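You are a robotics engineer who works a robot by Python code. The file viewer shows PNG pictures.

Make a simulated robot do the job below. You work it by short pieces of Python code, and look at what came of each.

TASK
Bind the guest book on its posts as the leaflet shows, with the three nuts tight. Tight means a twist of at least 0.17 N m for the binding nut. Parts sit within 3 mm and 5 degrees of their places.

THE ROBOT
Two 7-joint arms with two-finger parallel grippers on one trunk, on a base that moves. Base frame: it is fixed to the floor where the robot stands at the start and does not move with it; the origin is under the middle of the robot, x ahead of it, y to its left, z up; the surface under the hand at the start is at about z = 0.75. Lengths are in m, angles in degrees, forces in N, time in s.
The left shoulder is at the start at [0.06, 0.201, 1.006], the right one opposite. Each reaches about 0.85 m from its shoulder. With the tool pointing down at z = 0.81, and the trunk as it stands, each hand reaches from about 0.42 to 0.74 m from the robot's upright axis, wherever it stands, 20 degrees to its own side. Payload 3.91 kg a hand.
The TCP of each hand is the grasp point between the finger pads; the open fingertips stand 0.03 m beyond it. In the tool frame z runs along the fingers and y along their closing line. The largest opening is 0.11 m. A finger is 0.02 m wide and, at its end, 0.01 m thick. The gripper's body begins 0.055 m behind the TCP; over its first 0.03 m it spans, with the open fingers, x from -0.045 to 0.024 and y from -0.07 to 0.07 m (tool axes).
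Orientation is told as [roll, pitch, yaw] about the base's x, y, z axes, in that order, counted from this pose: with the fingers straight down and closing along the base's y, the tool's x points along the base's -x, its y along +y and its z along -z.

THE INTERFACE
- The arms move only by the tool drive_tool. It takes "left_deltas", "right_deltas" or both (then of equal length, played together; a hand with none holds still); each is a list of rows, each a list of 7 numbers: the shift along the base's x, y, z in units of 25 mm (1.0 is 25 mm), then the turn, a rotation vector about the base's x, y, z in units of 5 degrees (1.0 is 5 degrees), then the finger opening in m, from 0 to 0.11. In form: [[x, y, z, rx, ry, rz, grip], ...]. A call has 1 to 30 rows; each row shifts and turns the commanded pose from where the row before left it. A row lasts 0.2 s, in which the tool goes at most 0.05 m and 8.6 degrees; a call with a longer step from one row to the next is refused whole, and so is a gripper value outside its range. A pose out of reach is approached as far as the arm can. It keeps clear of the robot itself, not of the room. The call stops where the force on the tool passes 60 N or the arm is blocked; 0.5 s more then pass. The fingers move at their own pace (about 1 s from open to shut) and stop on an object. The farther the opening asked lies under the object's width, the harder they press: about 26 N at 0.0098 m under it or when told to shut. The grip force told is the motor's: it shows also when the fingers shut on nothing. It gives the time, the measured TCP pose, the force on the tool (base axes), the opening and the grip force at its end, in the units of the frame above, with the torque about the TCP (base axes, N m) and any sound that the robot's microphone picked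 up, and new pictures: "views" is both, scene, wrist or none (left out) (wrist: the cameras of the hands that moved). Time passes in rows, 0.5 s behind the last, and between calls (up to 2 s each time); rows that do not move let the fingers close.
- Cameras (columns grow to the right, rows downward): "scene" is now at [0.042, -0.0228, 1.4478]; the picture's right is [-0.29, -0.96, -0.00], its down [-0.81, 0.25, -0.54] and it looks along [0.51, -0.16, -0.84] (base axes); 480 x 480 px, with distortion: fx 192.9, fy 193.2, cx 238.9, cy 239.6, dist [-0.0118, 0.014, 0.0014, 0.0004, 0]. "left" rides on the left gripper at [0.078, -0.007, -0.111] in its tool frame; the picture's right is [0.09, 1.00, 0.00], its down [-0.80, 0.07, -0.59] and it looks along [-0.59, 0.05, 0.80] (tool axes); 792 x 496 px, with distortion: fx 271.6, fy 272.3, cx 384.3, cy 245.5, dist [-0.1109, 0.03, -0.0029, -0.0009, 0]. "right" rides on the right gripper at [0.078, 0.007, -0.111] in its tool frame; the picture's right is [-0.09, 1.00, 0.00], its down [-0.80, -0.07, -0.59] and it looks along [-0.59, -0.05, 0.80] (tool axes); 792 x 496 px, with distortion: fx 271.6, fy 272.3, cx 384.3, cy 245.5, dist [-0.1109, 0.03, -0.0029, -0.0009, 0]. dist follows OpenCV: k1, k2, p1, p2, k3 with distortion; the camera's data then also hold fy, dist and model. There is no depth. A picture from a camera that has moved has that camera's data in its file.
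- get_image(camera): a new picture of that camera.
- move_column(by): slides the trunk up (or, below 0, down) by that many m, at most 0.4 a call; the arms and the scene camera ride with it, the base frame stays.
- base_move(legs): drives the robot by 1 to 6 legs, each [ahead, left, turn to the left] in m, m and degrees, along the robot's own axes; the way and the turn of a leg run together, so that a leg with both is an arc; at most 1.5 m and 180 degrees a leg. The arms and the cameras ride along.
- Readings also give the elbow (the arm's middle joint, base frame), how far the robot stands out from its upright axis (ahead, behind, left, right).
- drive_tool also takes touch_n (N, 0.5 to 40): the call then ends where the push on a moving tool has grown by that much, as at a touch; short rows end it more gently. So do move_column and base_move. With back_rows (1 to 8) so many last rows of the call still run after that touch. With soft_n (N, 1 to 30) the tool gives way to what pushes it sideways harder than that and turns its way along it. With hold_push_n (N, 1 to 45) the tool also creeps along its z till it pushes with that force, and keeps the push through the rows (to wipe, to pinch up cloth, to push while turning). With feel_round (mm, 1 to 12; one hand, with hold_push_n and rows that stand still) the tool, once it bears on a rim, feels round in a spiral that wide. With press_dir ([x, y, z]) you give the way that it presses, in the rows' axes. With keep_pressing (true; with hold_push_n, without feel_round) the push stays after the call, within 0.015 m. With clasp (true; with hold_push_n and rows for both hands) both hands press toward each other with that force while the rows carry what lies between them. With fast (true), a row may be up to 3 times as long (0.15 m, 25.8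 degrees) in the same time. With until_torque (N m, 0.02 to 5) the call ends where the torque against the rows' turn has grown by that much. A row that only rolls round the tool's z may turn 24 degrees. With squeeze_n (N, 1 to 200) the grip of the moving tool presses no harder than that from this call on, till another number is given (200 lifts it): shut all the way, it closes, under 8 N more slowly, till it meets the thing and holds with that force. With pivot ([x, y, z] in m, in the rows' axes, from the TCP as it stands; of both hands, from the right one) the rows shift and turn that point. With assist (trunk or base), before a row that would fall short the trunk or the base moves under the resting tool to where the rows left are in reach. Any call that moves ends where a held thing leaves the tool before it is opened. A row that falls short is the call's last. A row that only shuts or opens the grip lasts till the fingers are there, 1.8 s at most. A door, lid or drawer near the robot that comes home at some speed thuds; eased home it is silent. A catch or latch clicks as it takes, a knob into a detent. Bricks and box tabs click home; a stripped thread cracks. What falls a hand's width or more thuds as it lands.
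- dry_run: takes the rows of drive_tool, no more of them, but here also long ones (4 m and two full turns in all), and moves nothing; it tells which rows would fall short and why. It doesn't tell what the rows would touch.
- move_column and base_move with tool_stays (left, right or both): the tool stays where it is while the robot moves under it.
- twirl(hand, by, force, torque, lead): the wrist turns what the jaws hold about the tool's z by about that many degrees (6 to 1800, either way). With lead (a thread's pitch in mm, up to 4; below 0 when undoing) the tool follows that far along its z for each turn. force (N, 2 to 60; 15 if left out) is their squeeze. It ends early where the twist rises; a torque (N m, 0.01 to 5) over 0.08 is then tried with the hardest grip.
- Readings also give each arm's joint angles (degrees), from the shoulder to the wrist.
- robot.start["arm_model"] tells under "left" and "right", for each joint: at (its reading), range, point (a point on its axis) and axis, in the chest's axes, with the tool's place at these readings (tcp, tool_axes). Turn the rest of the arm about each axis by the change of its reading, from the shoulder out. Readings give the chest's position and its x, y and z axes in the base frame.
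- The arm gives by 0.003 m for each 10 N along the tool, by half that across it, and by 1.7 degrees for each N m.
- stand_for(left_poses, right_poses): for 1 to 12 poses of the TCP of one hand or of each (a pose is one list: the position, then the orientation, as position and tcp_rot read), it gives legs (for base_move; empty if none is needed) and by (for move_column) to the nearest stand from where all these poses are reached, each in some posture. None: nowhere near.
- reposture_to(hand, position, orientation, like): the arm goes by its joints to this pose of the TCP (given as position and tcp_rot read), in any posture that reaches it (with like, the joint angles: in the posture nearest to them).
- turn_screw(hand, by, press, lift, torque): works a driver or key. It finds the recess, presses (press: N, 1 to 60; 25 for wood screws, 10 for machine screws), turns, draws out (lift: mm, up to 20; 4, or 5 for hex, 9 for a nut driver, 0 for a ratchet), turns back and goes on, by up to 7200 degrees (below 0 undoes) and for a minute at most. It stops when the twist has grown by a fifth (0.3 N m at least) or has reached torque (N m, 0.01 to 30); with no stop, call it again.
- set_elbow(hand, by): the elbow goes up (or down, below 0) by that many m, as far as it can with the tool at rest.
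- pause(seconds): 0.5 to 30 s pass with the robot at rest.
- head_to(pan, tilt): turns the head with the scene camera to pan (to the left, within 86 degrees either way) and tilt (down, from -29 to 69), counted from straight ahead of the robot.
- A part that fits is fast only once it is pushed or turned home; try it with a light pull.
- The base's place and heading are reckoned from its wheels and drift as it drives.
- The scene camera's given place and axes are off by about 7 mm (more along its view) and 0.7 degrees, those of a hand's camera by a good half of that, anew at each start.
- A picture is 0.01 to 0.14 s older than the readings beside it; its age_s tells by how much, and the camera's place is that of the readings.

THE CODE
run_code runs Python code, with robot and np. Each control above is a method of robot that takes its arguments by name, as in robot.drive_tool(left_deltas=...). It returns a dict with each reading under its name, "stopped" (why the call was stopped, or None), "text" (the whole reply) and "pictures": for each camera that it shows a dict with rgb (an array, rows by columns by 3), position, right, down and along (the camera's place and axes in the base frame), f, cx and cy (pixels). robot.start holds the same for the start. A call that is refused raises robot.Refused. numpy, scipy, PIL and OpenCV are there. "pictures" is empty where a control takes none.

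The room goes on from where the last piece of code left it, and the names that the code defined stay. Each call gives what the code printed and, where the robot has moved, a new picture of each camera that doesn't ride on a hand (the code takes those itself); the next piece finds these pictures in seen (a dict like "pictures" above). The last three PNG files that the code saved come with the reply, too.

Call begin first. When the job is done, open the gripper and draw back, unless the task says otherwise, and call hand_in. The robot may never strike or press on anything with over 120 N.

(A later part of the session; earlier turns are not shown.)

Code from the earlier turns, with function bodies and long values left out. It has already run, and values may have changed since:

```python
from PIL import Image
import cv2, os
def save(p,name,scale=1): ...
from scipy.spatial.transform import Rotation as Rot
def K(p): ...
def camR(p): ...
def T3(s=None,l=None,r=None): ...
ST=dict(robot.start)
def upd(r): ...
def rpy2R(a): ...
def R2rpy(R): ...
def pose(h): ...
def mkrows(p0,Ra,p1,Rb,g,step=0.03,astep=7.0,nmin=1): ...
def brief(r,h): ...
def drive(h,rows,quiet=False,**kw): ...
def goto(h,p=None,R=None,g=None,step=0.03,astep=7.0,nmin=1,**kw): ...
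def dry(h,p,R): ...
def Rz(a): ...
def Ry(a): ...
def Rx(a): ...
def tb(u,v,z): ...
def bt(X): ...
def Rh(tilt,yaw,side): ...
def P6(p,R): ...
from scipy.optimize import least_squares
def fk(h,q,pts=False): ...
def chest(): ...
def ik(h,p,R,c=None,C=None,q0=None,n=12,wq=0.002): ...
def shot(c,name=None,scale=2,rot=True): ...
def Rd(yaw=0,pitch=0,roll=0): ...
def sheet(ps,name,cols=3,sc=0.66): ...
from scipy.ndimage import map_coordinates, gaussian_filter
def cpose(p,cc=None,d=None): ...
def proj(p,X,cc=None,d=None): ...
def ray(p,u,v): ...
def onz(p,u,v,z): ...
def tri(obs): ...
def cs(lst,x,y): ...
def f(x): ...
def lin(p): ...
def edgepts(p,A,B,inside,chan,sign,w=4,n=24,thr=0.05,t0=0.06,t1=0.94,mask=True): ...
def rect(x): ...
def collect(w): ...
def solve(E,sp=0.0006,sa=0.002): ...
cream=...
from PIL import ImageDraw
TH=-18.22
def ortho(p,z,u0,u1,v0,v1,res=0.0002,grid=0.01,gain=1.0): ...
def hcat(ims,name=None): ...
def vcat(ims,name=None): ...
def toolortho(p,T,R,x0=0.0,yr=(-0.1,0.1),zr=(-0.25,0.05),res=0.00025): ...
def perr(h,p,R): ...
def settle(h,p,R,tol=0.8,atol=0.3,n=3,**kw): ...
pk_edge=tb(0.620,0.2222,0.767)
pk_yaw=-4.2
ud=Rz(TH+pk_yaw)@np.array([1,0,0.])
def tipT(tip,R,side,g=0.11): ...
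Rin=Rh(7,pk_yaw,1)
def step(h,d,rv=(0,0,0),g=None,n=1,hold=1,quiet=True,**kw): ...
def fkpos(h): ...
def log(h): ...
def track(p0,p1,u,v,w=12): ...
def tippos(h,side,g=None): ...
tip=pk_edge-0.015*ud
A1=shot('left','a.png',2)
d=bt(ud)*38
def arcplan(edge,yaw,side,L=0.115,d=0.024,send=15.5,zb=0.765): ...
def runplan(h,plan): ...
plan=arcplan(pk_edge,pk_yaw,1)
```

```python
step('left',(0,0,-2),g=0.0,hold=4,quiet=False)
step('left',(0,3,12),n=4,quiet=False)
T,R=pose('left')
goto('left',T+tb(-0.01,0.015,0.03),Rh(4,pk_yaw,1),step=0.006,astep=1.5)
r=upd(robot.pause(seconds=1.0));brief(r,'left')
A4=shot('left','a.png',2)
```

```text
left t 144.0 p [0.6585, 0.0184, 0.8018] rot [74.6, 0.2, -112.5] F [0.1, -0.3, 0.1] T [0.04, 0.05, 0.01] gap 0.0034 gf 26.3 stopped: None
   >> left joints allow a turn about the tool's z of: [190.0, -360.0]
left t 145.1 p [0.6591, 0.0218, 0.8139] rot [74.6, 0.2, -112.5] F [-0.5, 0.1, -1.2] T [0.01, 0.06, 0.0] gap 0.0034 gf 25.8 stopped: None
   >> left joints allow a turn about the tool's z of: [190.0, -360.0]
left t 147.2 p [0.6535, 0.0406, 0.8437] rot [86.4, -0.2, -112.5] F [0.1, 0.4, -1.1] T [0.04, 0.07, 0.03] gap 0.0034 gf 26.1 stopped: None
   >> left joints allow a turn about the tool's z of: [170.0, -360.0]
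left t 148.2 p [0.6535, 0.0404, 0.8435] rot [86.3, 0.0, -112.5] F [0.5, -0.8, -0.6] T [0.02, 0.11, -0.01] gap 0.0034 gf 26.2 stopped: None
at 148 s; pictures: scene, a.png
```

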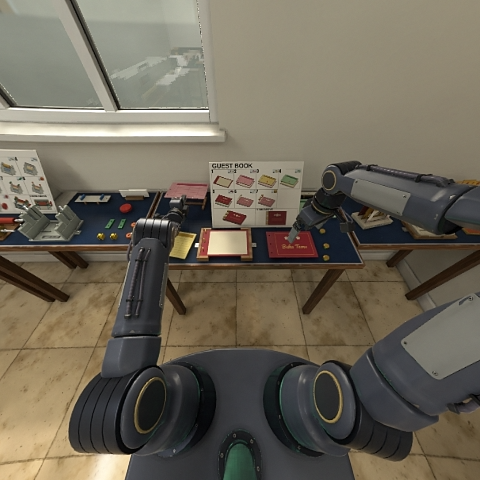

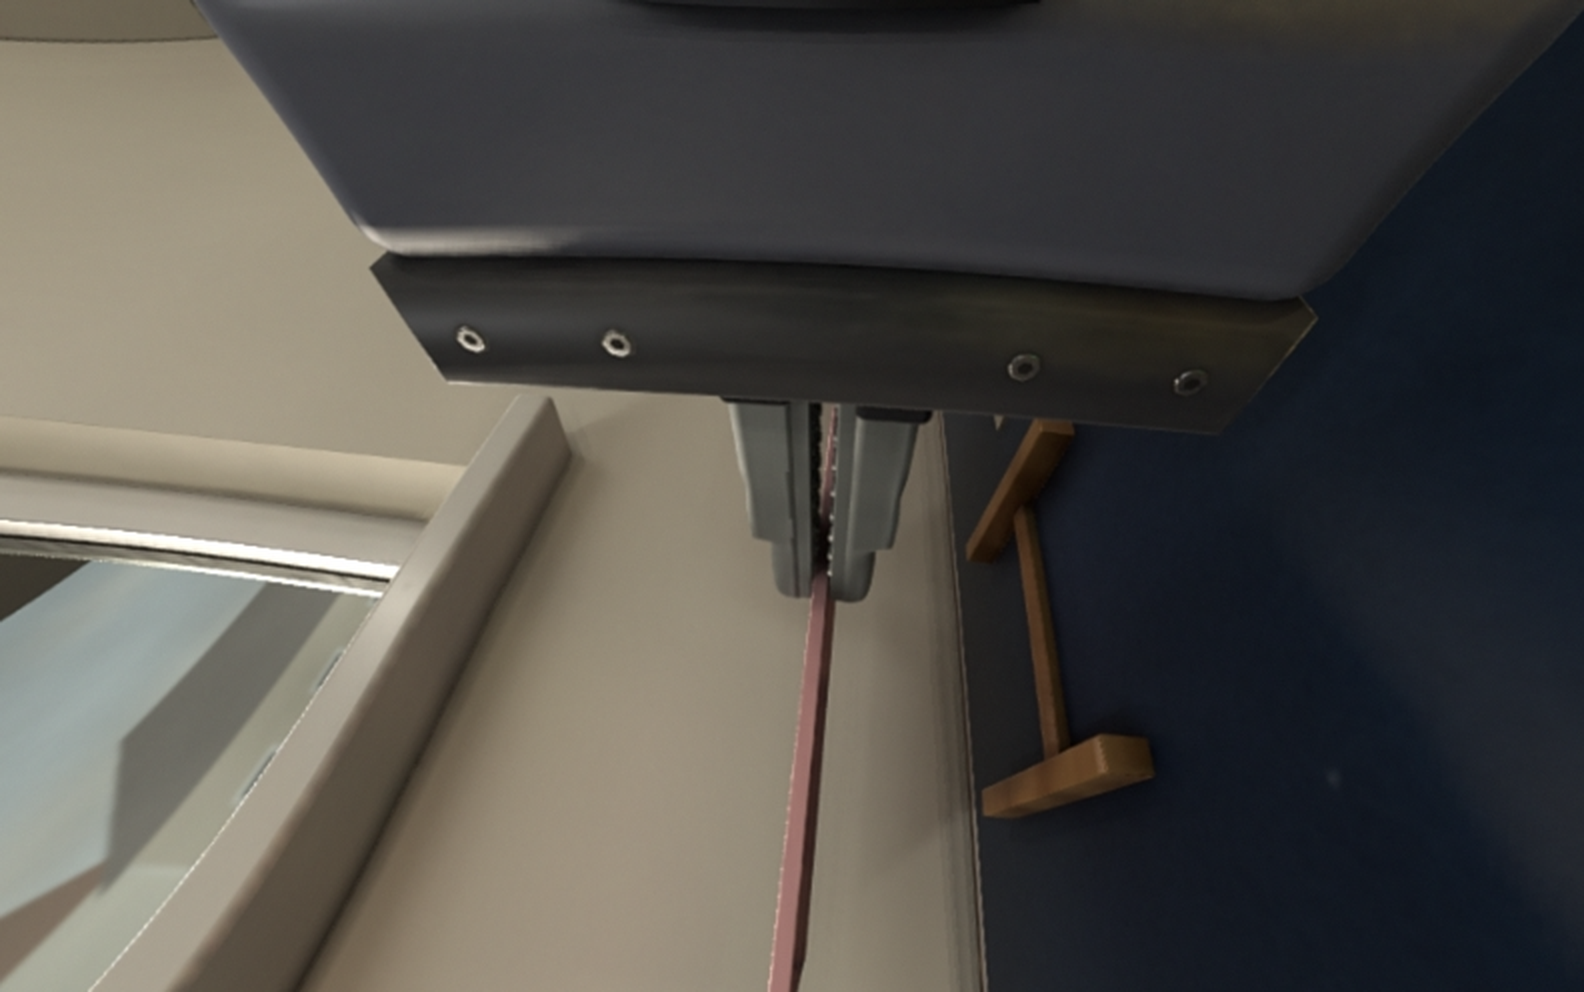

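```python
goto('left',tb(0.46,0.25,0.85),Rh(0,-2,1),step=0.012,astep=2)
goto('left',tb(0.32,0.25,0.85),Rh(-2,0,1),step=0.012,astep=2)
print(ST['left_joint angles'],bt(ST['left_elbow']))
goto('right',tb(0.36,-0.12,0.95),Rd(-60),g=0.0,quiet=True)
RV=tb(0.3986+0.007,0.038,0.862)
dry('right',RV,Rd(-90))
goto('right',RV,Rd(-90),step=0.02)
upd(robot.pause(seconds=0.5))
REF=shot('right','a.png',2,rot=False);print(bt(cpose(REF)[0]),ST['right_joint angles'],bt(ST['right_elbow']))
```

```text
left t 151.3 p [0.5171, 0.0923, 0.8508] rot [89.8, 0.2, -110.5] F [-0.1, 0.6, 0.4] T [0.06, 0.1, -0.01] gap 0.0033 gf 26.3 stopped: None
   >> left joints allow a turn about the tool's z of: [160.0, -360.0]
left t 154.2 p [0.3829, 0.1388, 0.8487] rot [92.2, 0.0, -108.0] F [-0.4, -0.8, -1.0] T [0.01, 0.08, 0.0] gap 0.0033 gf 25.7 stopped: None
   >> left joints allow a turn about the tool's z of: [150.0, -360.0]
[-4.8, 65.4, -35.3, 120.5, -8.9, -99.4, -78.9] [0.1539 0.1927 1.1514]
every row is in reach
right t 160.5 p [0.3975, -0.092, 0.8624] rot [-0.1, 0.0, -108.1] F [0.1, -0.6, 1.0] T [0.04, -0.02, 0.02] gap 0.0 gf 20.0 stopped: None
   >> right joints allow a turn about the tool's z of: [60.0, -300.0]
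[0.4143 0.119  0.9771] [-27.2, 77.5, -2.8, 32.6, -15.3, 79.4, 120.0] [ 0.1361 -0.1183  1.1241]
at 161 s; pictures: scene, a.png
```

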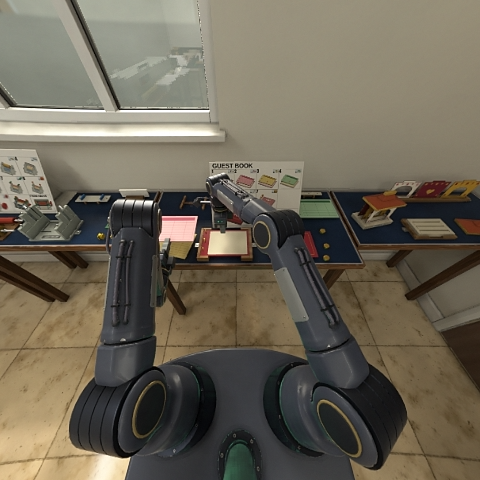

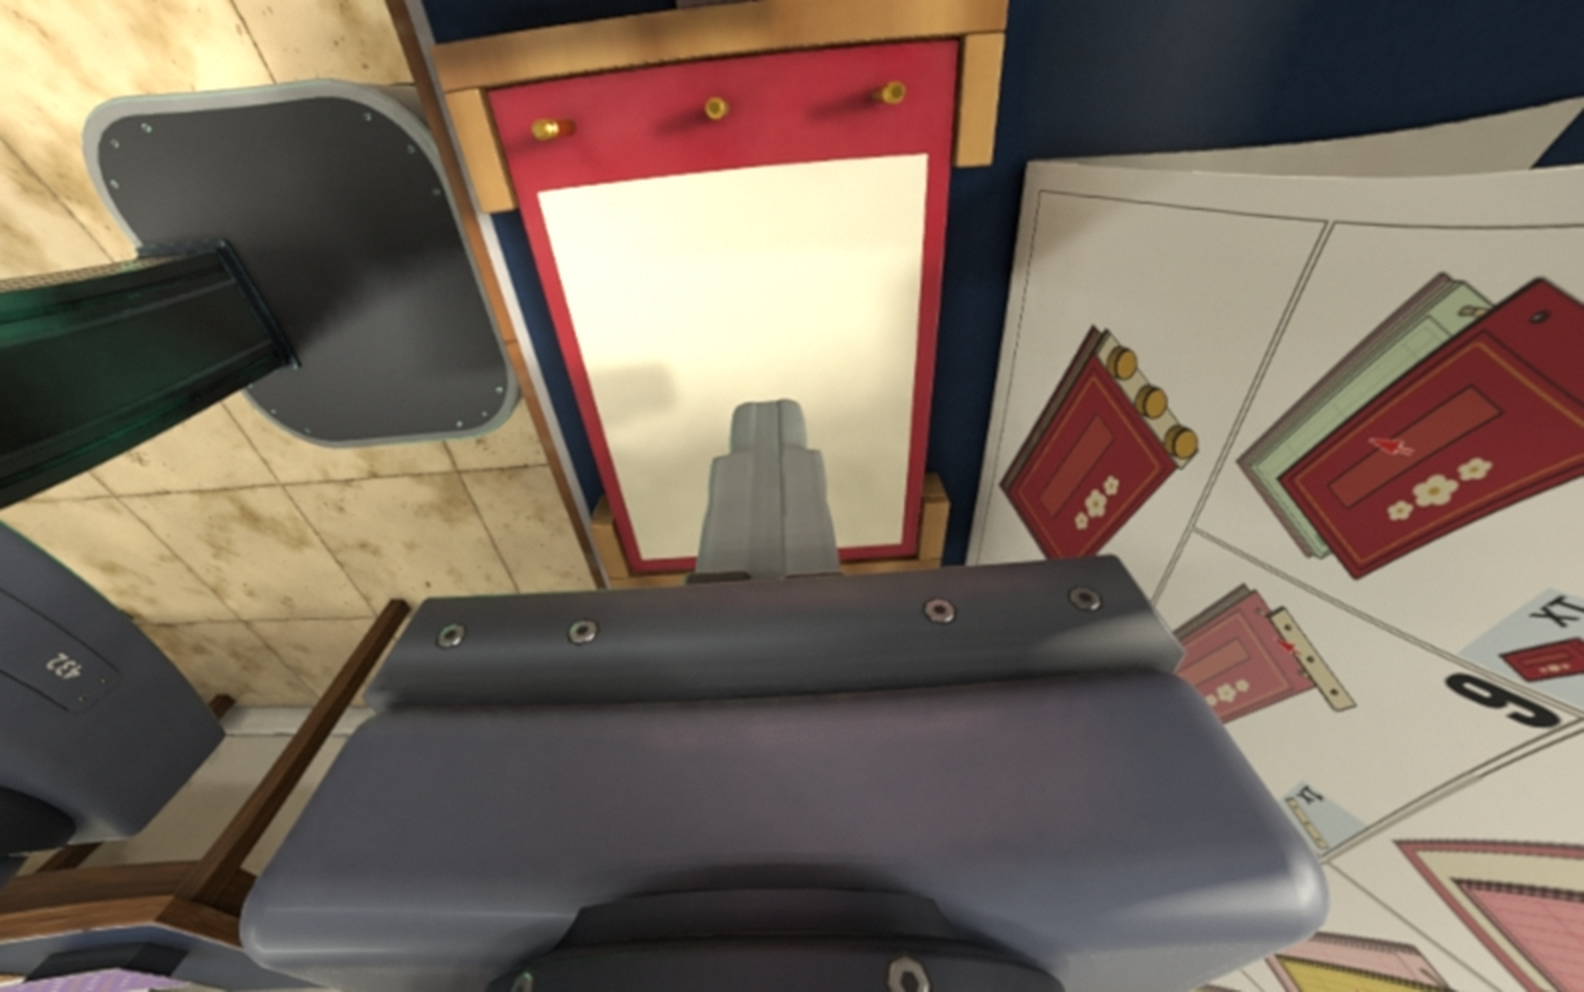

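```python
step('right',(-15,1,0),n=3)
upd(robot.pause(seconds=1.0))
REF=shot('right')
def register(p,w=5):
    p['d']=np.zeros(6);C4=rect(cream)
    for it in range(3):
        E=[]
        for e in range(4):
            A,B=C4[e],C4[(e+1)%4];ins=cream[:3]-(A+B)/2;ins/=np.linalg.norm(ins)
            for t,uv,nr in edgepts(p,A,B,ins,(0,1,0),1,w if it==0 else 2,thr=0.15):E.append((A+(B-A)*t,uv,nr))
        X=np.array([e[0] for e in E]);U=np.array([e[1] for e in E]);N=np.array([e[2] for e in E])
        f=lambda d:np.r_[((proj(p,X,d=d)-U)*N).sum(1)/0.3*0.5,d[:3]/0.0008,d[3:]/0.002]
        o=least_squares(f,p['d'],loss='soft_l1',x_scale=0.001);p['d']=o.x
    return len(E),np.median(abs(o.fun[:-6]))*0.6,o.x*1000
print(register(REF),bt(cpose(REF)[0]))
POSTS=[tb(u,0.1203,0.800) for u in(0.3486,0.3986,0.4486)]
def postview(p,z,res=0.00005,half=0.007,gain=1.0):
    ims=[]
    for P_ in POSTS:
        b=bt(P_);im=ortho(p,z,b[0]-half,b[0]+half,b[1]-half,b[1]+half,res=res,grid=0,gain=gain);d=ImageDraw.Draw(im);c=half/res;r=0.0025/res
        d.ellipse([c-r,c-r,c+r,c+r],outline=(0,255,255));ims.append(im)
    return hcat(ims)
vcat([postview(REF,0.800),postview(REF,0.799)],'b.png')
Rpl=Rh(-2,0,1)
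dry('left',tb(0.3216,0.029,0.816),Rpl)
goto('left',tb(0.3216,0.23,0.818),Rpl,step=0.012)
goto('left',tb(0.3216,0.029,0.816),Rpl,step=0.008,touch_n=5)
print(ST['left_joint angles'],bt(ST['left_elbow']),bt(ST['right_elbow']),bt(pose('right')[0]))
B1=shot('right','a.png',2,rot=False);B2=shot('left','c.png',2)
```

```text
(75, np.float64(0.049624928672383925), array([ 0.26  ,  1.5317, -0.2192, -1.2835,  0.7895, -0.0824])) [0.4003 0.1194 0.977 ]
every row is in reach
left t 165.0 p [0.3772, 0.1184, 0.8171] rot [92.2, 0.0, -108.0] F [-0.2, 0.0, -1.4] T [0.02, 0.08, 0.01] gap 0.0033 gf 25.9 stopped: None
   >> left joints allow a turn about the tool's z of: [150.0, -360.0]
left t 173.5 p [0.3152, -0.0768, 0.8171] rot [91.9, -0.1, -108.0] F [0.1, -0.7, -0.3] T [0.05, 0.09, 0.04] gap 0.0033 gf 26.4 stopped: None
   >> left joints allow a turn about the tool's z of: [40.0, -350.0]
[-23.5, 77.5, -9.0, 112.4, 21.5, -98.0, -98.2] [0.1452 0.0715 1.1181] [ 0.132  -0.1228  1.1433] [0.3925 0.0367 0.863 ]
at 174 s; pictures: scene, b.png, a.png, c.png
```

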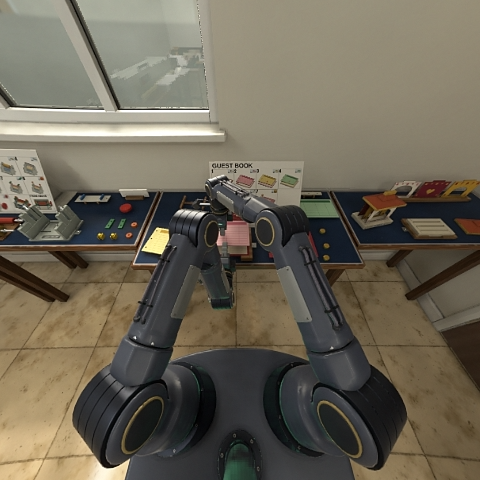

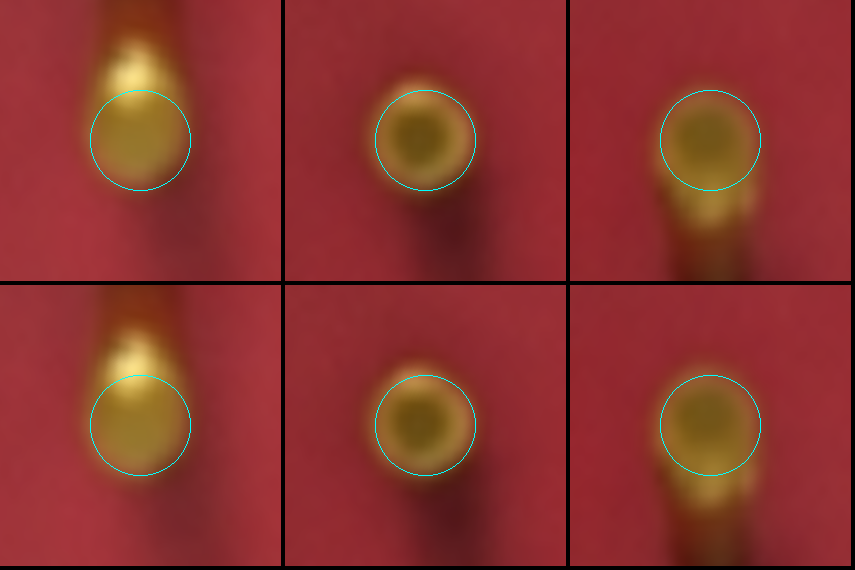

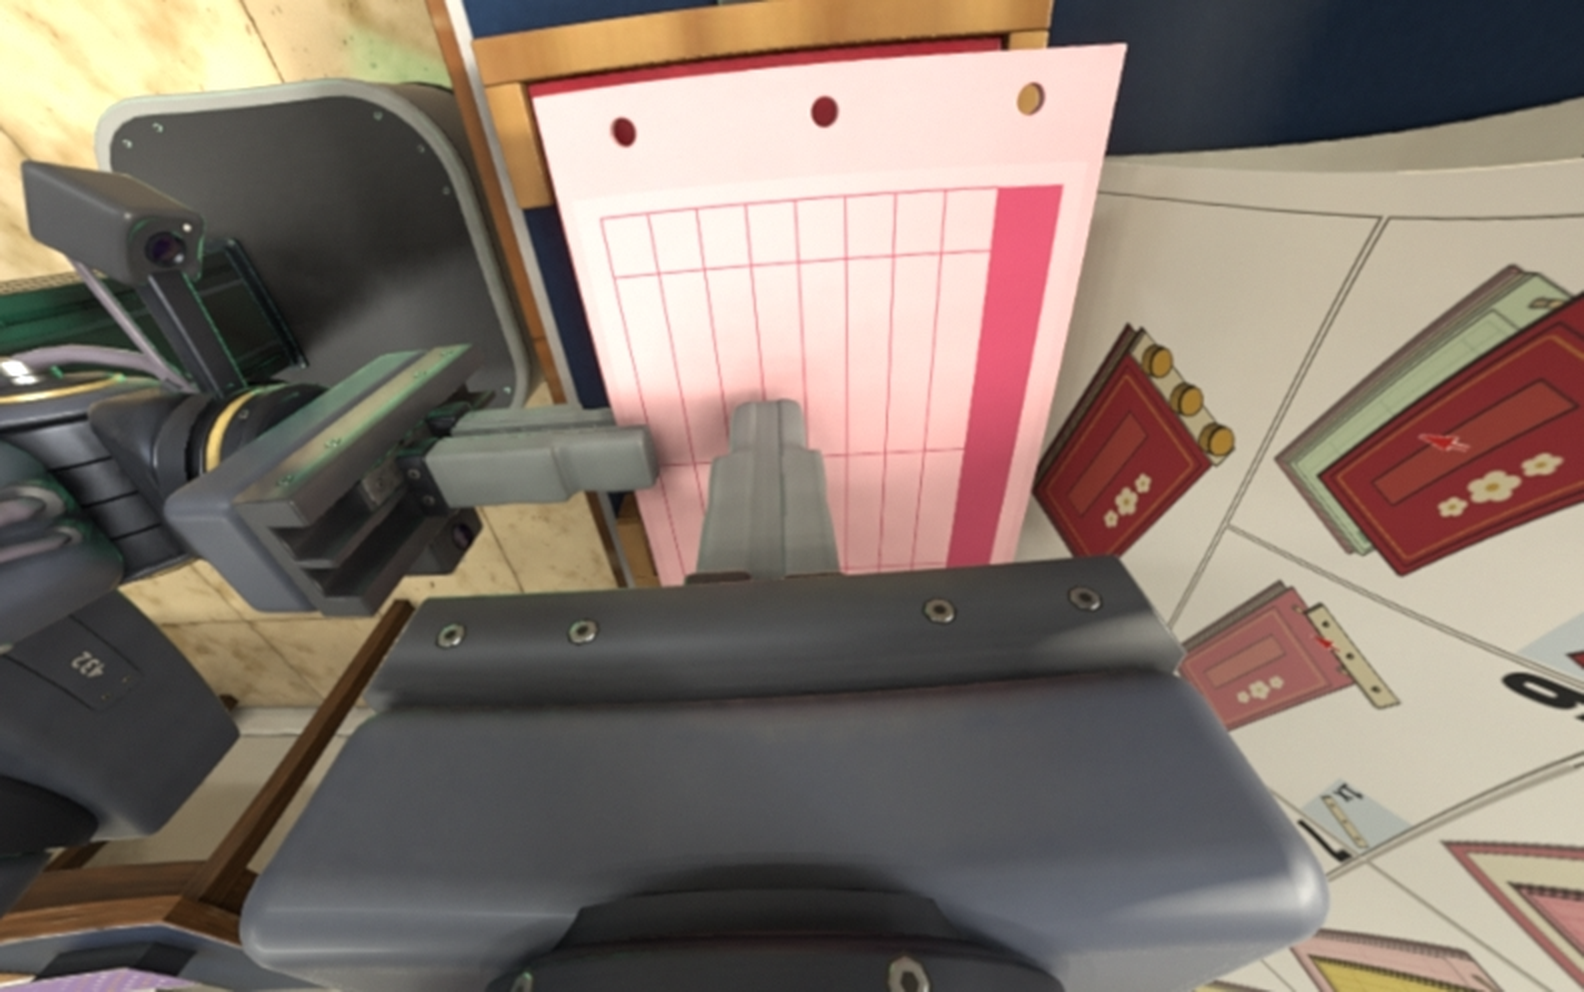

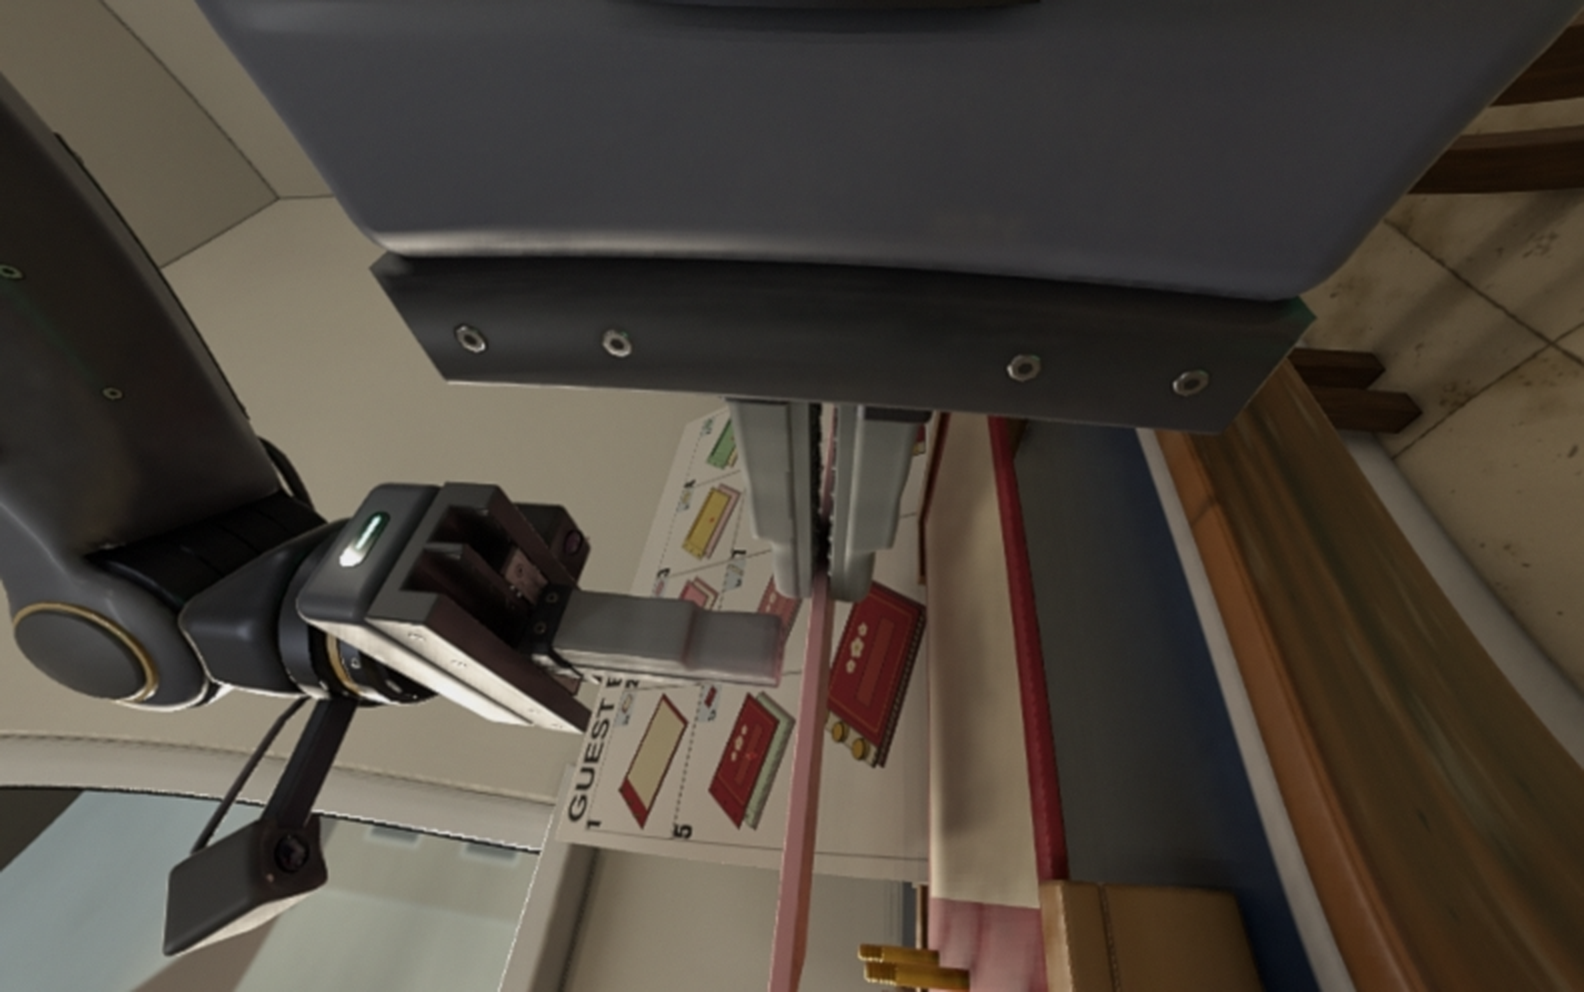

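```python
def cedge(p,X,Nn,Tt,w=3,thr=0.06,masks=None,ext=2.0):
    """colour edges near points X (outward normals Nn, tangents Tt)"""
    img=lin(p);uv=proj(p,X);t=proj(p,X+Tt*1e-4)-uv;t/=np.linalg.norm(t,axis=1)[:,None];n=np.stack([-t[:,1],t[:,0]],1)
    n*=np.sign(((proj(p,X+Nn*1e-4)-uv)*n).sum(1))[:,None]
    s=np.arange(-w-ext,w+ext+.01,0.25);k=int(ext*4);out=[]
    for i in range(len(X)):
        u=uv[i]
        if not(w+3<u[0]<img.shape[1]-w-4 and w+3<u[1]<img.shape[0]-w-4):continue
        if masks is not None and masks[int(u[1]),int(u[0])]:continue
        pr=np.stack([np.mean([map_coordinates(img[...,c],[u[1]+s*n[i,1]+q*t[i,1],u[0]+s*n[i,0]+q*t[i,0]],order=1) for q in(-.5,.5)],0) for c in range(3)],1)
        g=np.linalg.norm(np.gradient(gaussian_filter(pr,(2,0)),axis=0),axis=1);g2=g.copy();g2[:k]=0;g2[-k:]=0;j=int(np.argmax(g2))
        if j<=k or j>=len(s)-k-1:continue
        dc=pr[j+k]-pr[j-k]
        if np.linalg.norm(dc)<thr:continue
        y=(pr[j-k:j+k+1]-pr[j-k])@dc/(dc@dc);sj=s[j+k]-np.trapezoid(y,s[j-k:j+k+1])
        out.append((i,u+sj*n[i],n[i]))
    return out
def closedmask(cam):
    m=np.zeros((496,792),np.uint8)
    poly={'right':[(0,335),(170,325),(200,292),(335,282),(352,192),(412,192),(428,278),(565,268),(605,335),(792,335),(792,496),(0,496)],
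          'left':[(0,335),(125,325),(180,272),(335,278),(358,192),(410,192),(432,285),(575,295),(620,335),(792,335),(792,496),(0,496)]}[cam]
    cv2.fillPoly(m,[np.array(poly,np.int32)],1);return m
def model(Wd=0.142,Ln=0.204,e=0.011,rh=0.0035):
    """origin at the middle hole on the top face; x along the spine (far +), y to the left"""
    X=[];N=[];T=[];G=[]
    for k,a in enumerate((-0.05,0,0.05)):
        for th in np.linspace(0,2*np.pi,20,endpoint=False):
            n=np.array([np.cos(th),np.sin(th),0]);X.append(np.array([a,0,0])+rh*n);N.append(-n);T.append([-n[1],n[0],0]);G.append(k)
    for x in np.linspace(-Wd/2+.005,Wd/2-.005,24):X.append([x,e,0]);N.append([0,1,0]);T.append([1,0,0]);G.append(3)
    for y in np.linspace(e-.005,e-Ln+.005,32):
        X.append([-Wd/2,y,0]);N.append([-1,0,0]);T.append([0,1,0]);G.append(4)
        X.append([Wd/2,y,0]);N.append([1,0,0]);T.append([0,1,0]);G.append(5)
    return np.array(X,float),np.array(N,float),np.array(T,float),np.array(G)
def spose(x): return tb(*x[:3]),Rz(TH)@Rot.from_rotvec(x[3:6]).as_matrix()
def fitsheet(p,x0,mod,ws=(4,2.5,1.5),show=None,mask=None,prior=None):
    X,N,T,G=mod;x=np.r_[x0[:6],0,0,0];mask=closedmask(p['cam']) if mask is None else mask
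    def pts(x):
        o,R=spose(x);b=np.where(G<3,x[6],np.where(G==3,x[7],x[8]));return o+(X+N*b[:,None])@R.T,R
    for w in ws:
        W,R=pts(x);E=cedge(p,W,N@R.T,T@R.T,w,masks=mask)
        I=np.array([e[0] for e in E]);U=np.array([e[1] for e in E]);Nn=np.array([e[2] for e in E])
        def f(x):
            r=((proj(p,pts(x)[0][I])-U)*Nn).sum(1)/0.25
            return np.r_[r,x[6]/0.001,x[7]/0.0005,x[8]/0.0003,(x[:6]-x0[:6])/(np.array([.01,.01,.005,.05,.05,.1]) if prior is None else prior)]
        o=least_squares(f,x,loss='cauchy',x_scale=0.001);x=o.x
    r=o.fun[:len(I)]*0.25
    if show:
        im=Image.fromarray(p['rgb']).crop((100,0,700,330)).resize((1500,825),Image.LANCZOS);d=ImageDraw.Draw(im)
        for u,rr in zip(U,r):
            a=((u[0]+.5-100)*2.5,(u[1]+.5)*2.5);d.ellipse([a[0]-1,a[1]-1,a[0]+1,a[1]+1],fill=(0,255,0) if abs(rr)<.5 else(0,0,255))
        im.save(show)
    return x,[int(((G[I]==g)&(abs(r)<.5)).sum()) for g in range(6)],float(np.median(abs(r)))
def report(x):
    o,R=spose(x);H=[bt(o+R@np.array([a,0,0]))-bt(P_) for a,P_ in zip((-.05,0,.05),POSTS)]
    print('  holes-posts mm',[list((h*1000).round(2).tolist()) for h in H],'rot deg',np.degrees(x[3:6]).round(2),'bias',(x[6:]*1000).round(2))
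    return np.array(H)
def leafpt(p,u,v):
    o,d=ray(p,u,v);o=bt(o);d=bt(d);n=np.array([1,0,-0.55]);t=((np.array([0.505,0,0.75])-o)@n)/(d@n);return Rz(TH)@(o+t*d)
def regref(p,ref,feats):
    a=cv2.cvtColor(ref['rgb'],cv2.COLOR_RGB2GRAY).astype(np.float32);b=cv2.cvtColor(p['rgb'],cv2.COLOR_RGB2GRAY).astype(np.float32)
    X=[];U=[]
    for (u,v),Xw in feats:
        w=8;u=int(u);v=int(v);S_=6
        if v-w-S_<0 or u-w-S_<0 or u+w+S_>790:continue
        t=cv2.resize(a[v-w:v+w+1,u-w:u+w+1],None,fx=4,fy=4,interpolation=cv2.INTER_CUBIC);s=cv2.resize(b[v-w-S_:v+w+S_+1,u-w-S_:u+w+S_+1],None,fx=4,fy=4,interpolation=cv2.INTER_CUBIC)
        m=cv2.matchTemplate(s,t,cv2.TM_CCOEFF_NORMED);_,mx,_,l=cv2.minMaxLoc(m)
        if mx<0.95 or min(l)<1 or max(l)>m.shape[0]-2:continue
        sx=0.5*(m[l[1],l[0]-1]-m[l[1],l[0]+1])/(m[l[1],l[0]-1]-2*mx+m[l[1],l[0]+1]);sy=0.5*(m[l[1]-1,l[0]]-m[l[1]+1,l[0]])/(m[l[1]-1,l[0]]-2*mx+m[l[1]+1,l[0]])
        X.append(Xw);U.append([u+(l[0]+sx)/4-S_,v+(l[1]+sy)/4-S_])
    X=np.array(X);U=np.array(U)
    for k in('position','right','down','along'):p[k]=ref[k]
    p['_R']=ref['_R'];d0=ref['d']
    f=lambda d:np.r_[(proj(p,X,d=d)-U).ravel()/0.15,(d-d0)[:3]/0.001,(d-d0)[3:]/0.002]
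    o=least_squares(f,d0,loss='cauchy',x_scale=0.001);p['d']=o.x
    return len(X),round(float(np.median(abs(o.fun[:-6]))*0.15),2),((o.x-d0)*1000).round(2)
def mkfeats(ref):
    g=cv2.cvtColor(ref['rgb'],cv2.COLOR_RGB2GRAY);m=(1-closedmask(ref['cam']))*255;F=[]
    for q in cv2.goodFeaturesToTrack(g,300,0.01,8,mask=m.astype(np.uint8))[:,0]:
        u,v=int(q[0]),int(q[1]);b=bt(onz(ref,u,v,0.778))
        if 0.305<b[0]<0.492 and 0.093<b[1]<0.17 and not(0.322<b[0]<0.475 and b[1]<0.131):F.append(((u,v),onz(ref,u,v,0.778)))
        else:
            Xl=leafpt(ref,u,v);b=bt(Xl)
            if 0.752<b[2]<0.95 and -0.2<b[1]<0.1 and b[0]>0.5:F.append(((u,v),Xl))
    return F
FE=mkfeats(REF);print(len(FE))
print(regref(B1,REF,FE))
h=[bt(onz(B1,u/2,v/2,0.816)) for u,v in[(623,131),(824,111),(1030,98)]];print(h)
MOD=model()
x=np.r_[h[1],0,0,0]
x,n,res=fitsheet(B1,x,MOD,ws=(6,4,2.5,1.5),show='a.png');print(x,n,res);H=report(x)
```

```text
107
(80, 0.03, array([-0.01,  0.46,  0.34,  0.34,  0.57,  0.18]))
[array([0.3629, 0.1175, 0.816 ]), array([0.4142, 0.1173, 0.816 ]), array([0.4665, 0.1174, 0.816 ])]
[ 0.4137  0.1174  0.8216 -0.0024 -0.0231 -0.0008  0.0001 -0.0011 -0.0001] [14, 20, 20, 24, 21, 24] 0.06659666239495907
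  holes-posts mm [[15.09, -2.86, 20.49], [15.07, -2.9, 21.64], [15.06, -2.94, 22.8]] rot deg [-0.13 -1.32 -0.05] bias [ 0.15 -1.07 -0.06]
at 174 s; pictures: a.png
```

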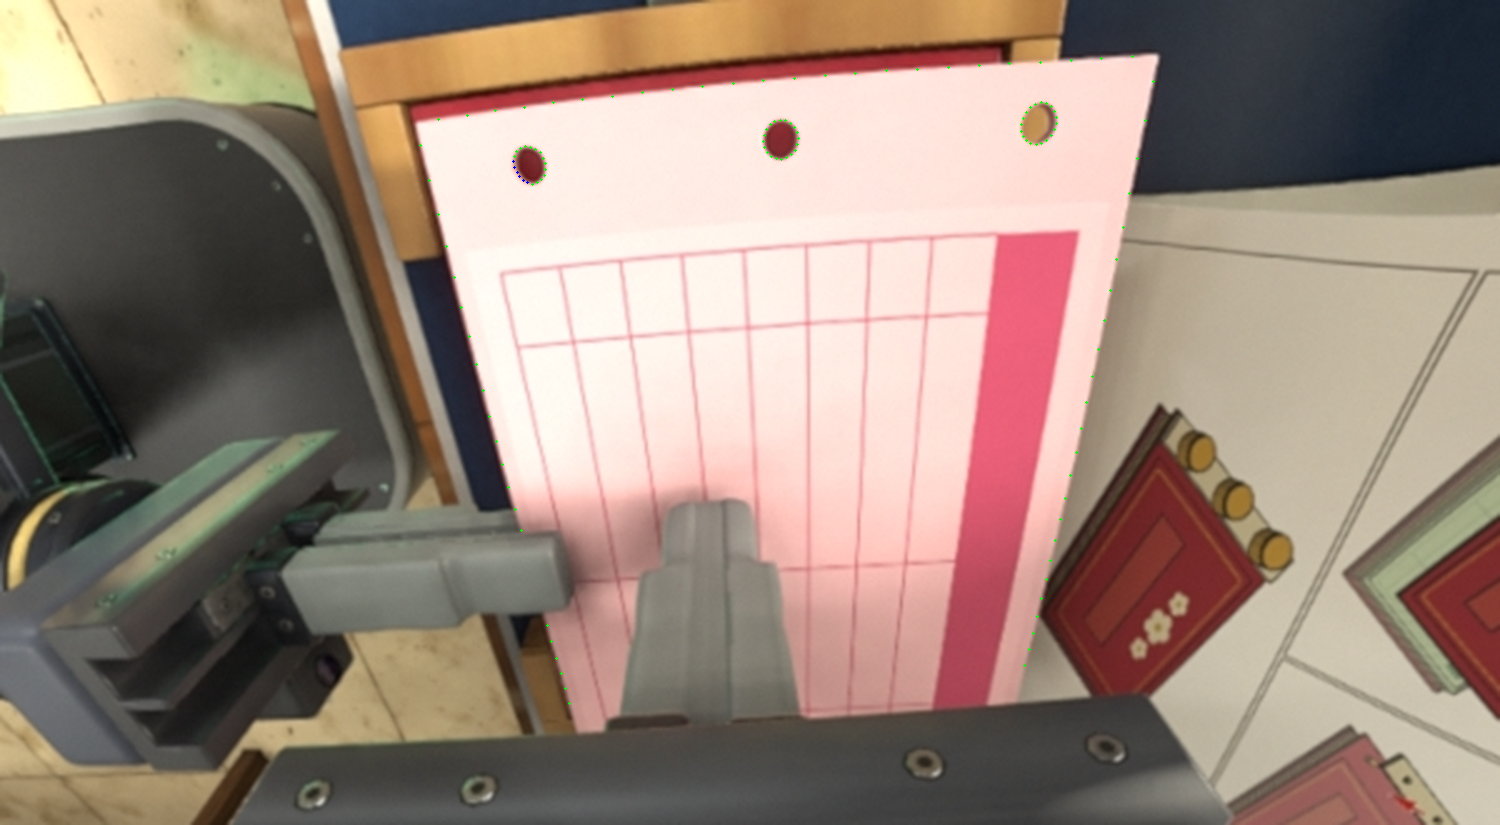

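```python
POSTS=[tb(u+0.0001,0.1206,0.800) for u in(0.3486,0.3986,0.4486)]
MOD=model(e=0.010,rh=0.00335)
SV=dict(hold='left',eye='right',x=x,mod=MOD)
def look(show=None,ws=(5,3,1.5)):
    p=shot(SV['eye']);rg=regref(p,REF,FE);x,n,res=fitsheet(p,SV['x'],SV['mod'],ws=ws,show=show);SV['x']=x;SV['p']=p
    print('  reg',rg[:2],'n',n,'res %.2f'%res,'F',ST[SV['hold']+'_ft_force']);return report(x)
def smove(dpos,drot=(0,0,0),n=None,**kw):
    """move the sheet's middle hole by dpos (mm, table axes) and turn about it (deg)"""
    h=SV['hold'];o,R=spose(SV['x']);T,_=pose(h);dR=Rot.from_rotvec(Rz(TH)@np.array(drot,float),degrees=True).as_matrix()
    dT=bt(dR@(T-o)+o-T)*1000+np.array(dpos)
    if n is None:n=int(max(1,np.ceil(np.linalg.norm(dT)/3)))
    r=step(h,dT,drot,n=n,hold=2,**kw)
    x=SV['x'].copy();T2,_=pose(h)
    if r['stopped']: x[:3]+=bt(T2-T)
    else: x[:3]+=np.array(dpos)/1000;x[3:6]+=np.radians(drot)
    SV['x']=x;return r
def correct(zt,tilt=(0,0),rot=True,**kw):
    x=SV['x'];d=(bt(POSTS[1])+[0,0,zt/1000]-x[:3])*1000;dr=np.array([tilt[0],tilt[1],0])-np.degrees(x[3:6])
    dr[:2][abs(dr[:2])<0.25]=0
    if abs(dr[2])<0.1:dr[2]=0
    if not rot:dr[:]=0
    print('move',d.round(2),dr.round(2));return smove(d,dr,**kw)
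correct(10,touch_n=3);H=look()
correct(6.5,touch_n=3);H=look('a.png')
```

```text
move [-14.97   3.2  -11.64] [0.   1.32 0.  ]
  reg (78, 0.03) n [16, 20, 20, 23, 24, 27] res 0.07 F [-0.8, -0.5, -0.5]
  holes-posts mm [[-0.16, 0.6, 9.81], [-0.16, 0.49, 9.61], [-0.16, 0.38, 9.41]] rot deg [-0.33  0.23 -0.12] bias [-0.01 -0.12 -0.14]
move [ 0.16 -0.49 -3.11] [0.33 0.   0.12]
  reg (78, 0.02) n [20, 20, 20, 24, 24, 27] res 0.05 F [-0.4, -0.1, -1.0]
  holes-posts mm [[0.55, 0.01, 6.84], [0.55, -0.09, 6.7], [0.55, -0.19, 6.55]] rot deg [-0.25  0.17 -0.11] bias [-0.03 -0.09 -0.13]
at 177 s; pictures: scene, a.png
```

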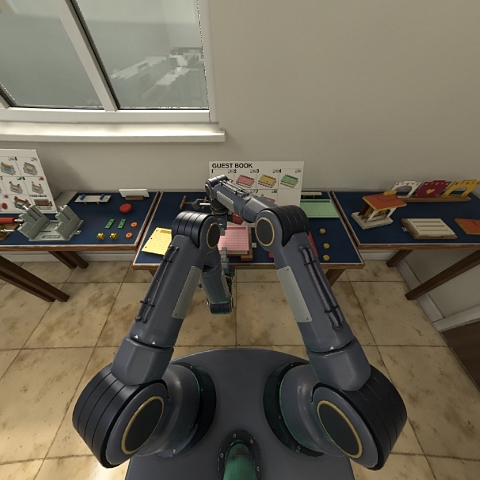

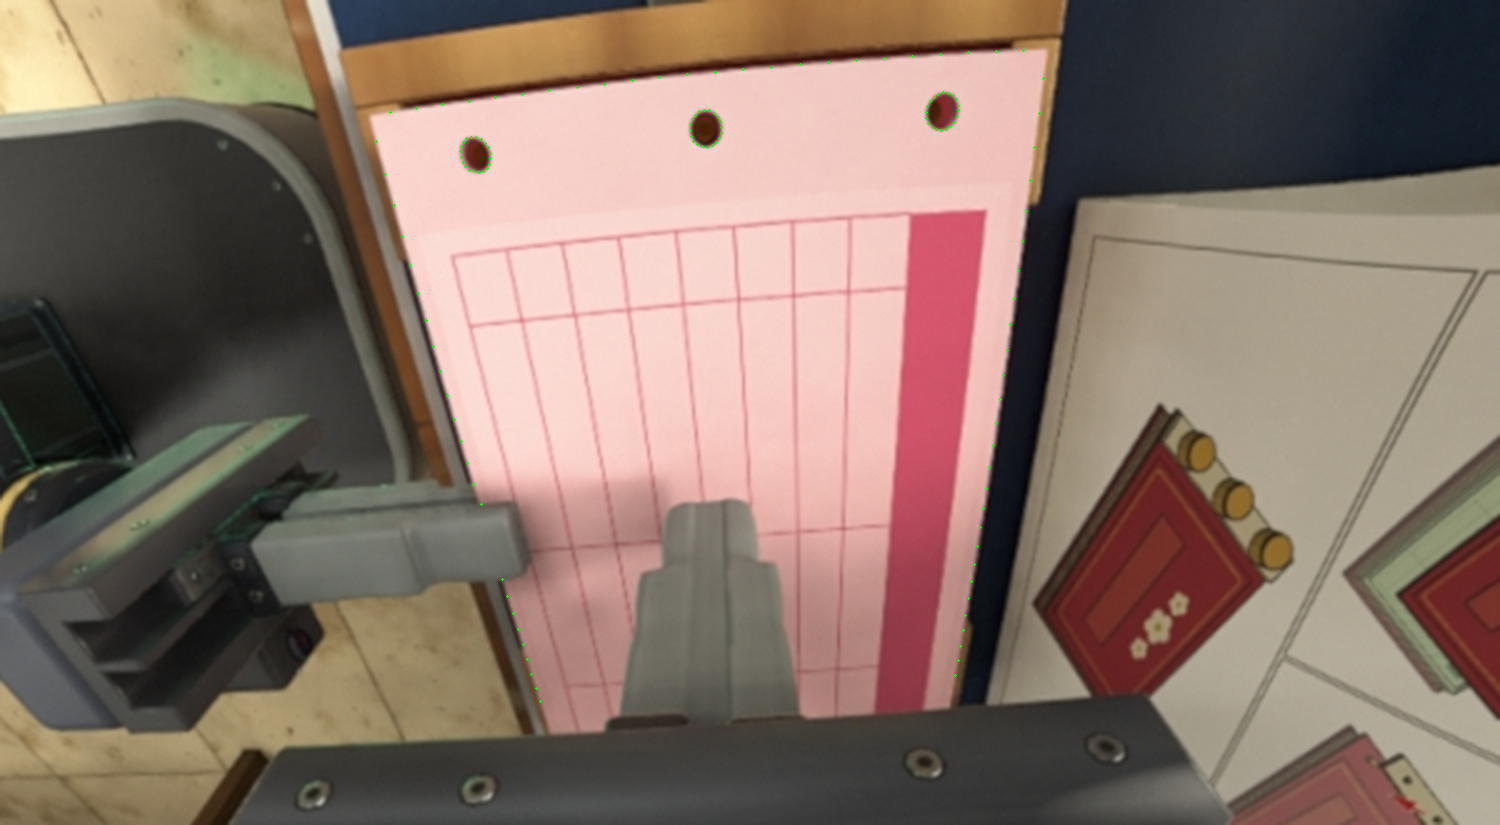

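```python
correct(4.6,rot=False);H=look()
correct(2.0,rot=False);H=look('a.png')
postview(SV['p'],SV['x'][2]).save('b.png')
```

```text
move [-0.55  0.09 -2.1 ] [0. 0. 0.]
  reg (80, 0.03) n [18, 20, 20, 24, 24, 28] res 0.06 F [0.6, 0.8, -0.6]
  holes-posts mm [[-0.65, 0.22, 3.73], [-0.65, 0.14, 3.54], [-0.65, 0.05, 3.35]] rot deg [-0.22  0.22 -0.1 ] bias [ 0.   -0.06 -0.06]
move [ 0.65 -0.14 -1.54] [0. 0. 0.]
  reg (78, 0.02) n [20, 20, 20, 24, 25, 28] res 0.06 F [-0.2, -0.3, -0.6]
  holes-posts mm [[0.25, -0.55, 2.8], [0.25, -0.67, 2.65], [0.25, -0.79, 2.5]] rot deg [-0.26  0.18 -0.13] bias [-0.03 -0.1  -0.13]
at 178 s; pictures: scene, a.png, b.png
```

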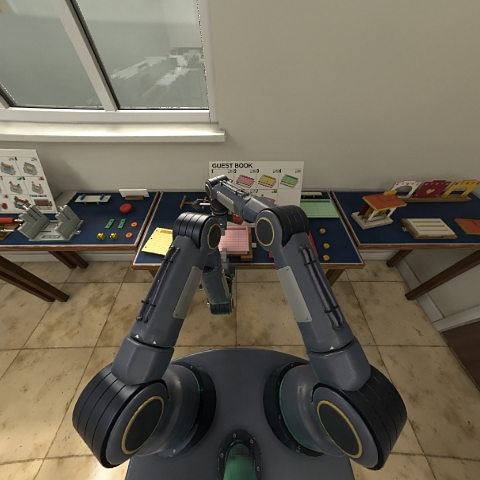

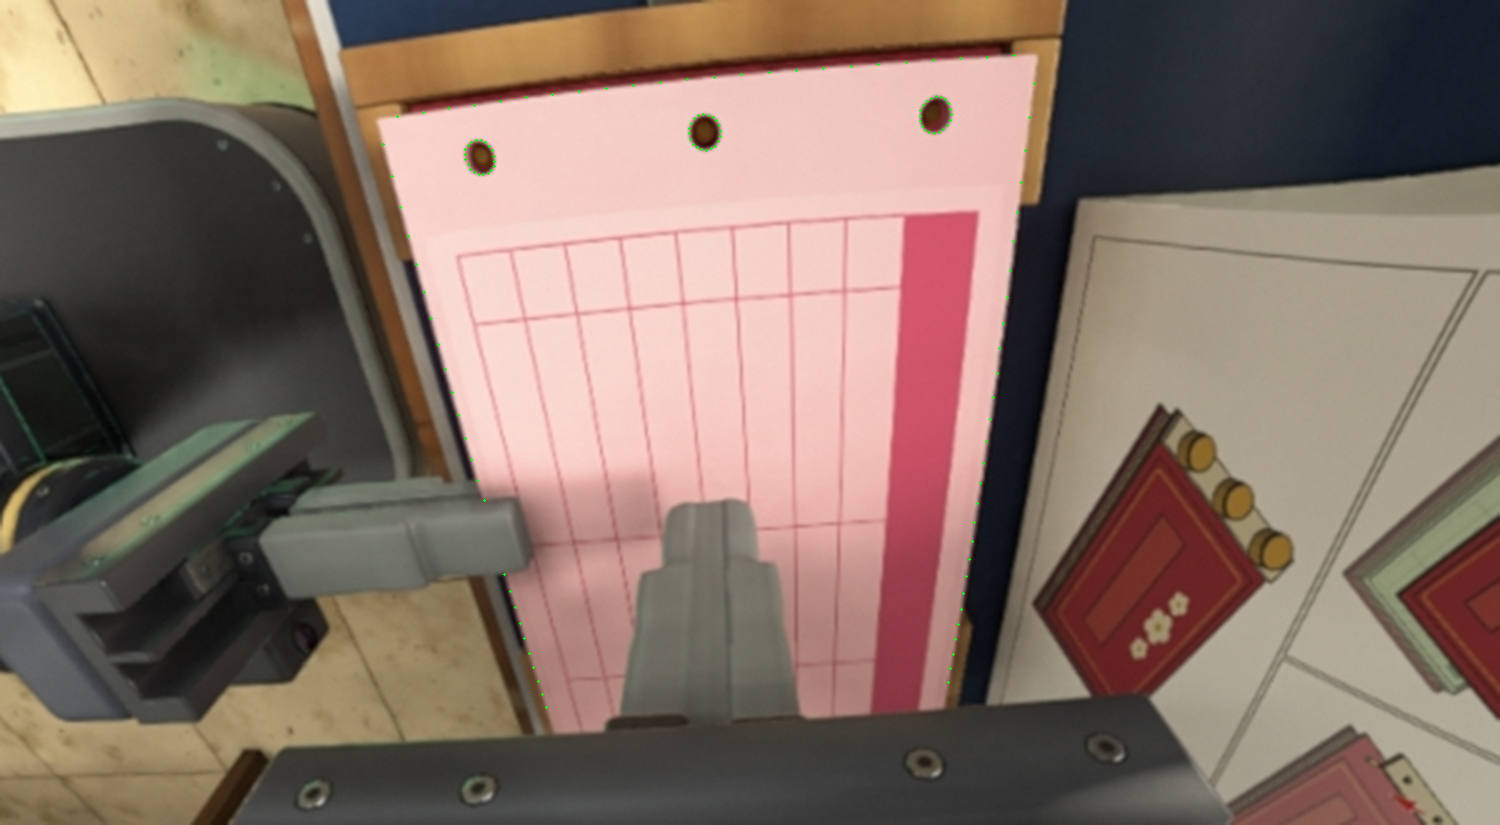

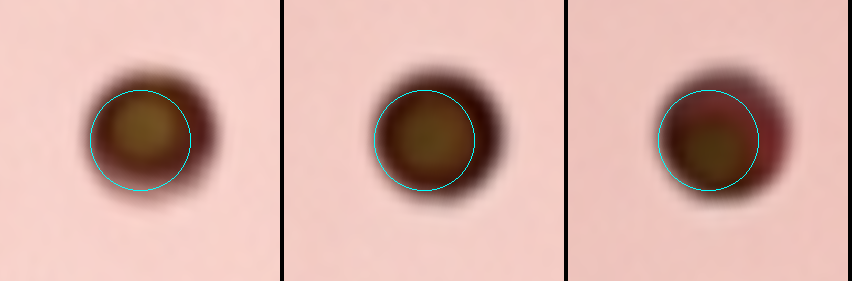

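```python
POSTS=[tb(u+0.0001,0.1204,0.800) for u in(0.3486,0.3986,0.4486)]
correct(-1.5,rot=False,touch_n=3);H=look()
correct(-6,rot=False,touch_n=3);H=look()
correct(-10.5,rot=False,touch_n=3);H=look('a.png')
B2=shot('left','c.png',2)
```

```text
move [-0.25  0.47 -4.15] [0. 0. 0.]
  reg (80, 0.03) n [19, 20, 20, 24, 25, 28] res 0.06 F [-0.4, -0.5, -0.9]
  holes-posts mm [[-0.13, -0.01, -0.97], [-0.13, -0.12, -1.21], [-0.13, -0.23, -1.44]] rot deg [-0.25  0.27 -0.12] bias [-0.18 -0.13 -0.08]
move [ 0.13  0.12 -4.79] [0. 0. 0.]
  reg (82, 0.03) n [16, 16, 18, 24, 25, 29] res 0.09 F [-0.3, -0.4, -0.7]
  holes-posts mm [[0.52, 0.19, -7.36], [0.52, 0.09, -7.18], [0.52, -0.01, -7.0]] rot deg [-0.24 -0.21 -0.11] bias [-0.31 -0.09 -0.06]
move [-0.52 -0.09 -3.32] [0. 0. 0.]
  reg (85, 0.03) n [16, 16, 15, 24, 25, 30] res 0.08 F [-0.3, -0.3, -0.6]
  holes-posts mm [[-0.57, -0.38, -8.4], [-0.57, -0.47, -8.68], [-0.57, -0.55, -8.95]] rot deg [-0.27  0.32 -0.1 ] bias [-0.32 -0.24 -0.39]
at 181 s; pictures: scene, a.png, c.png
```

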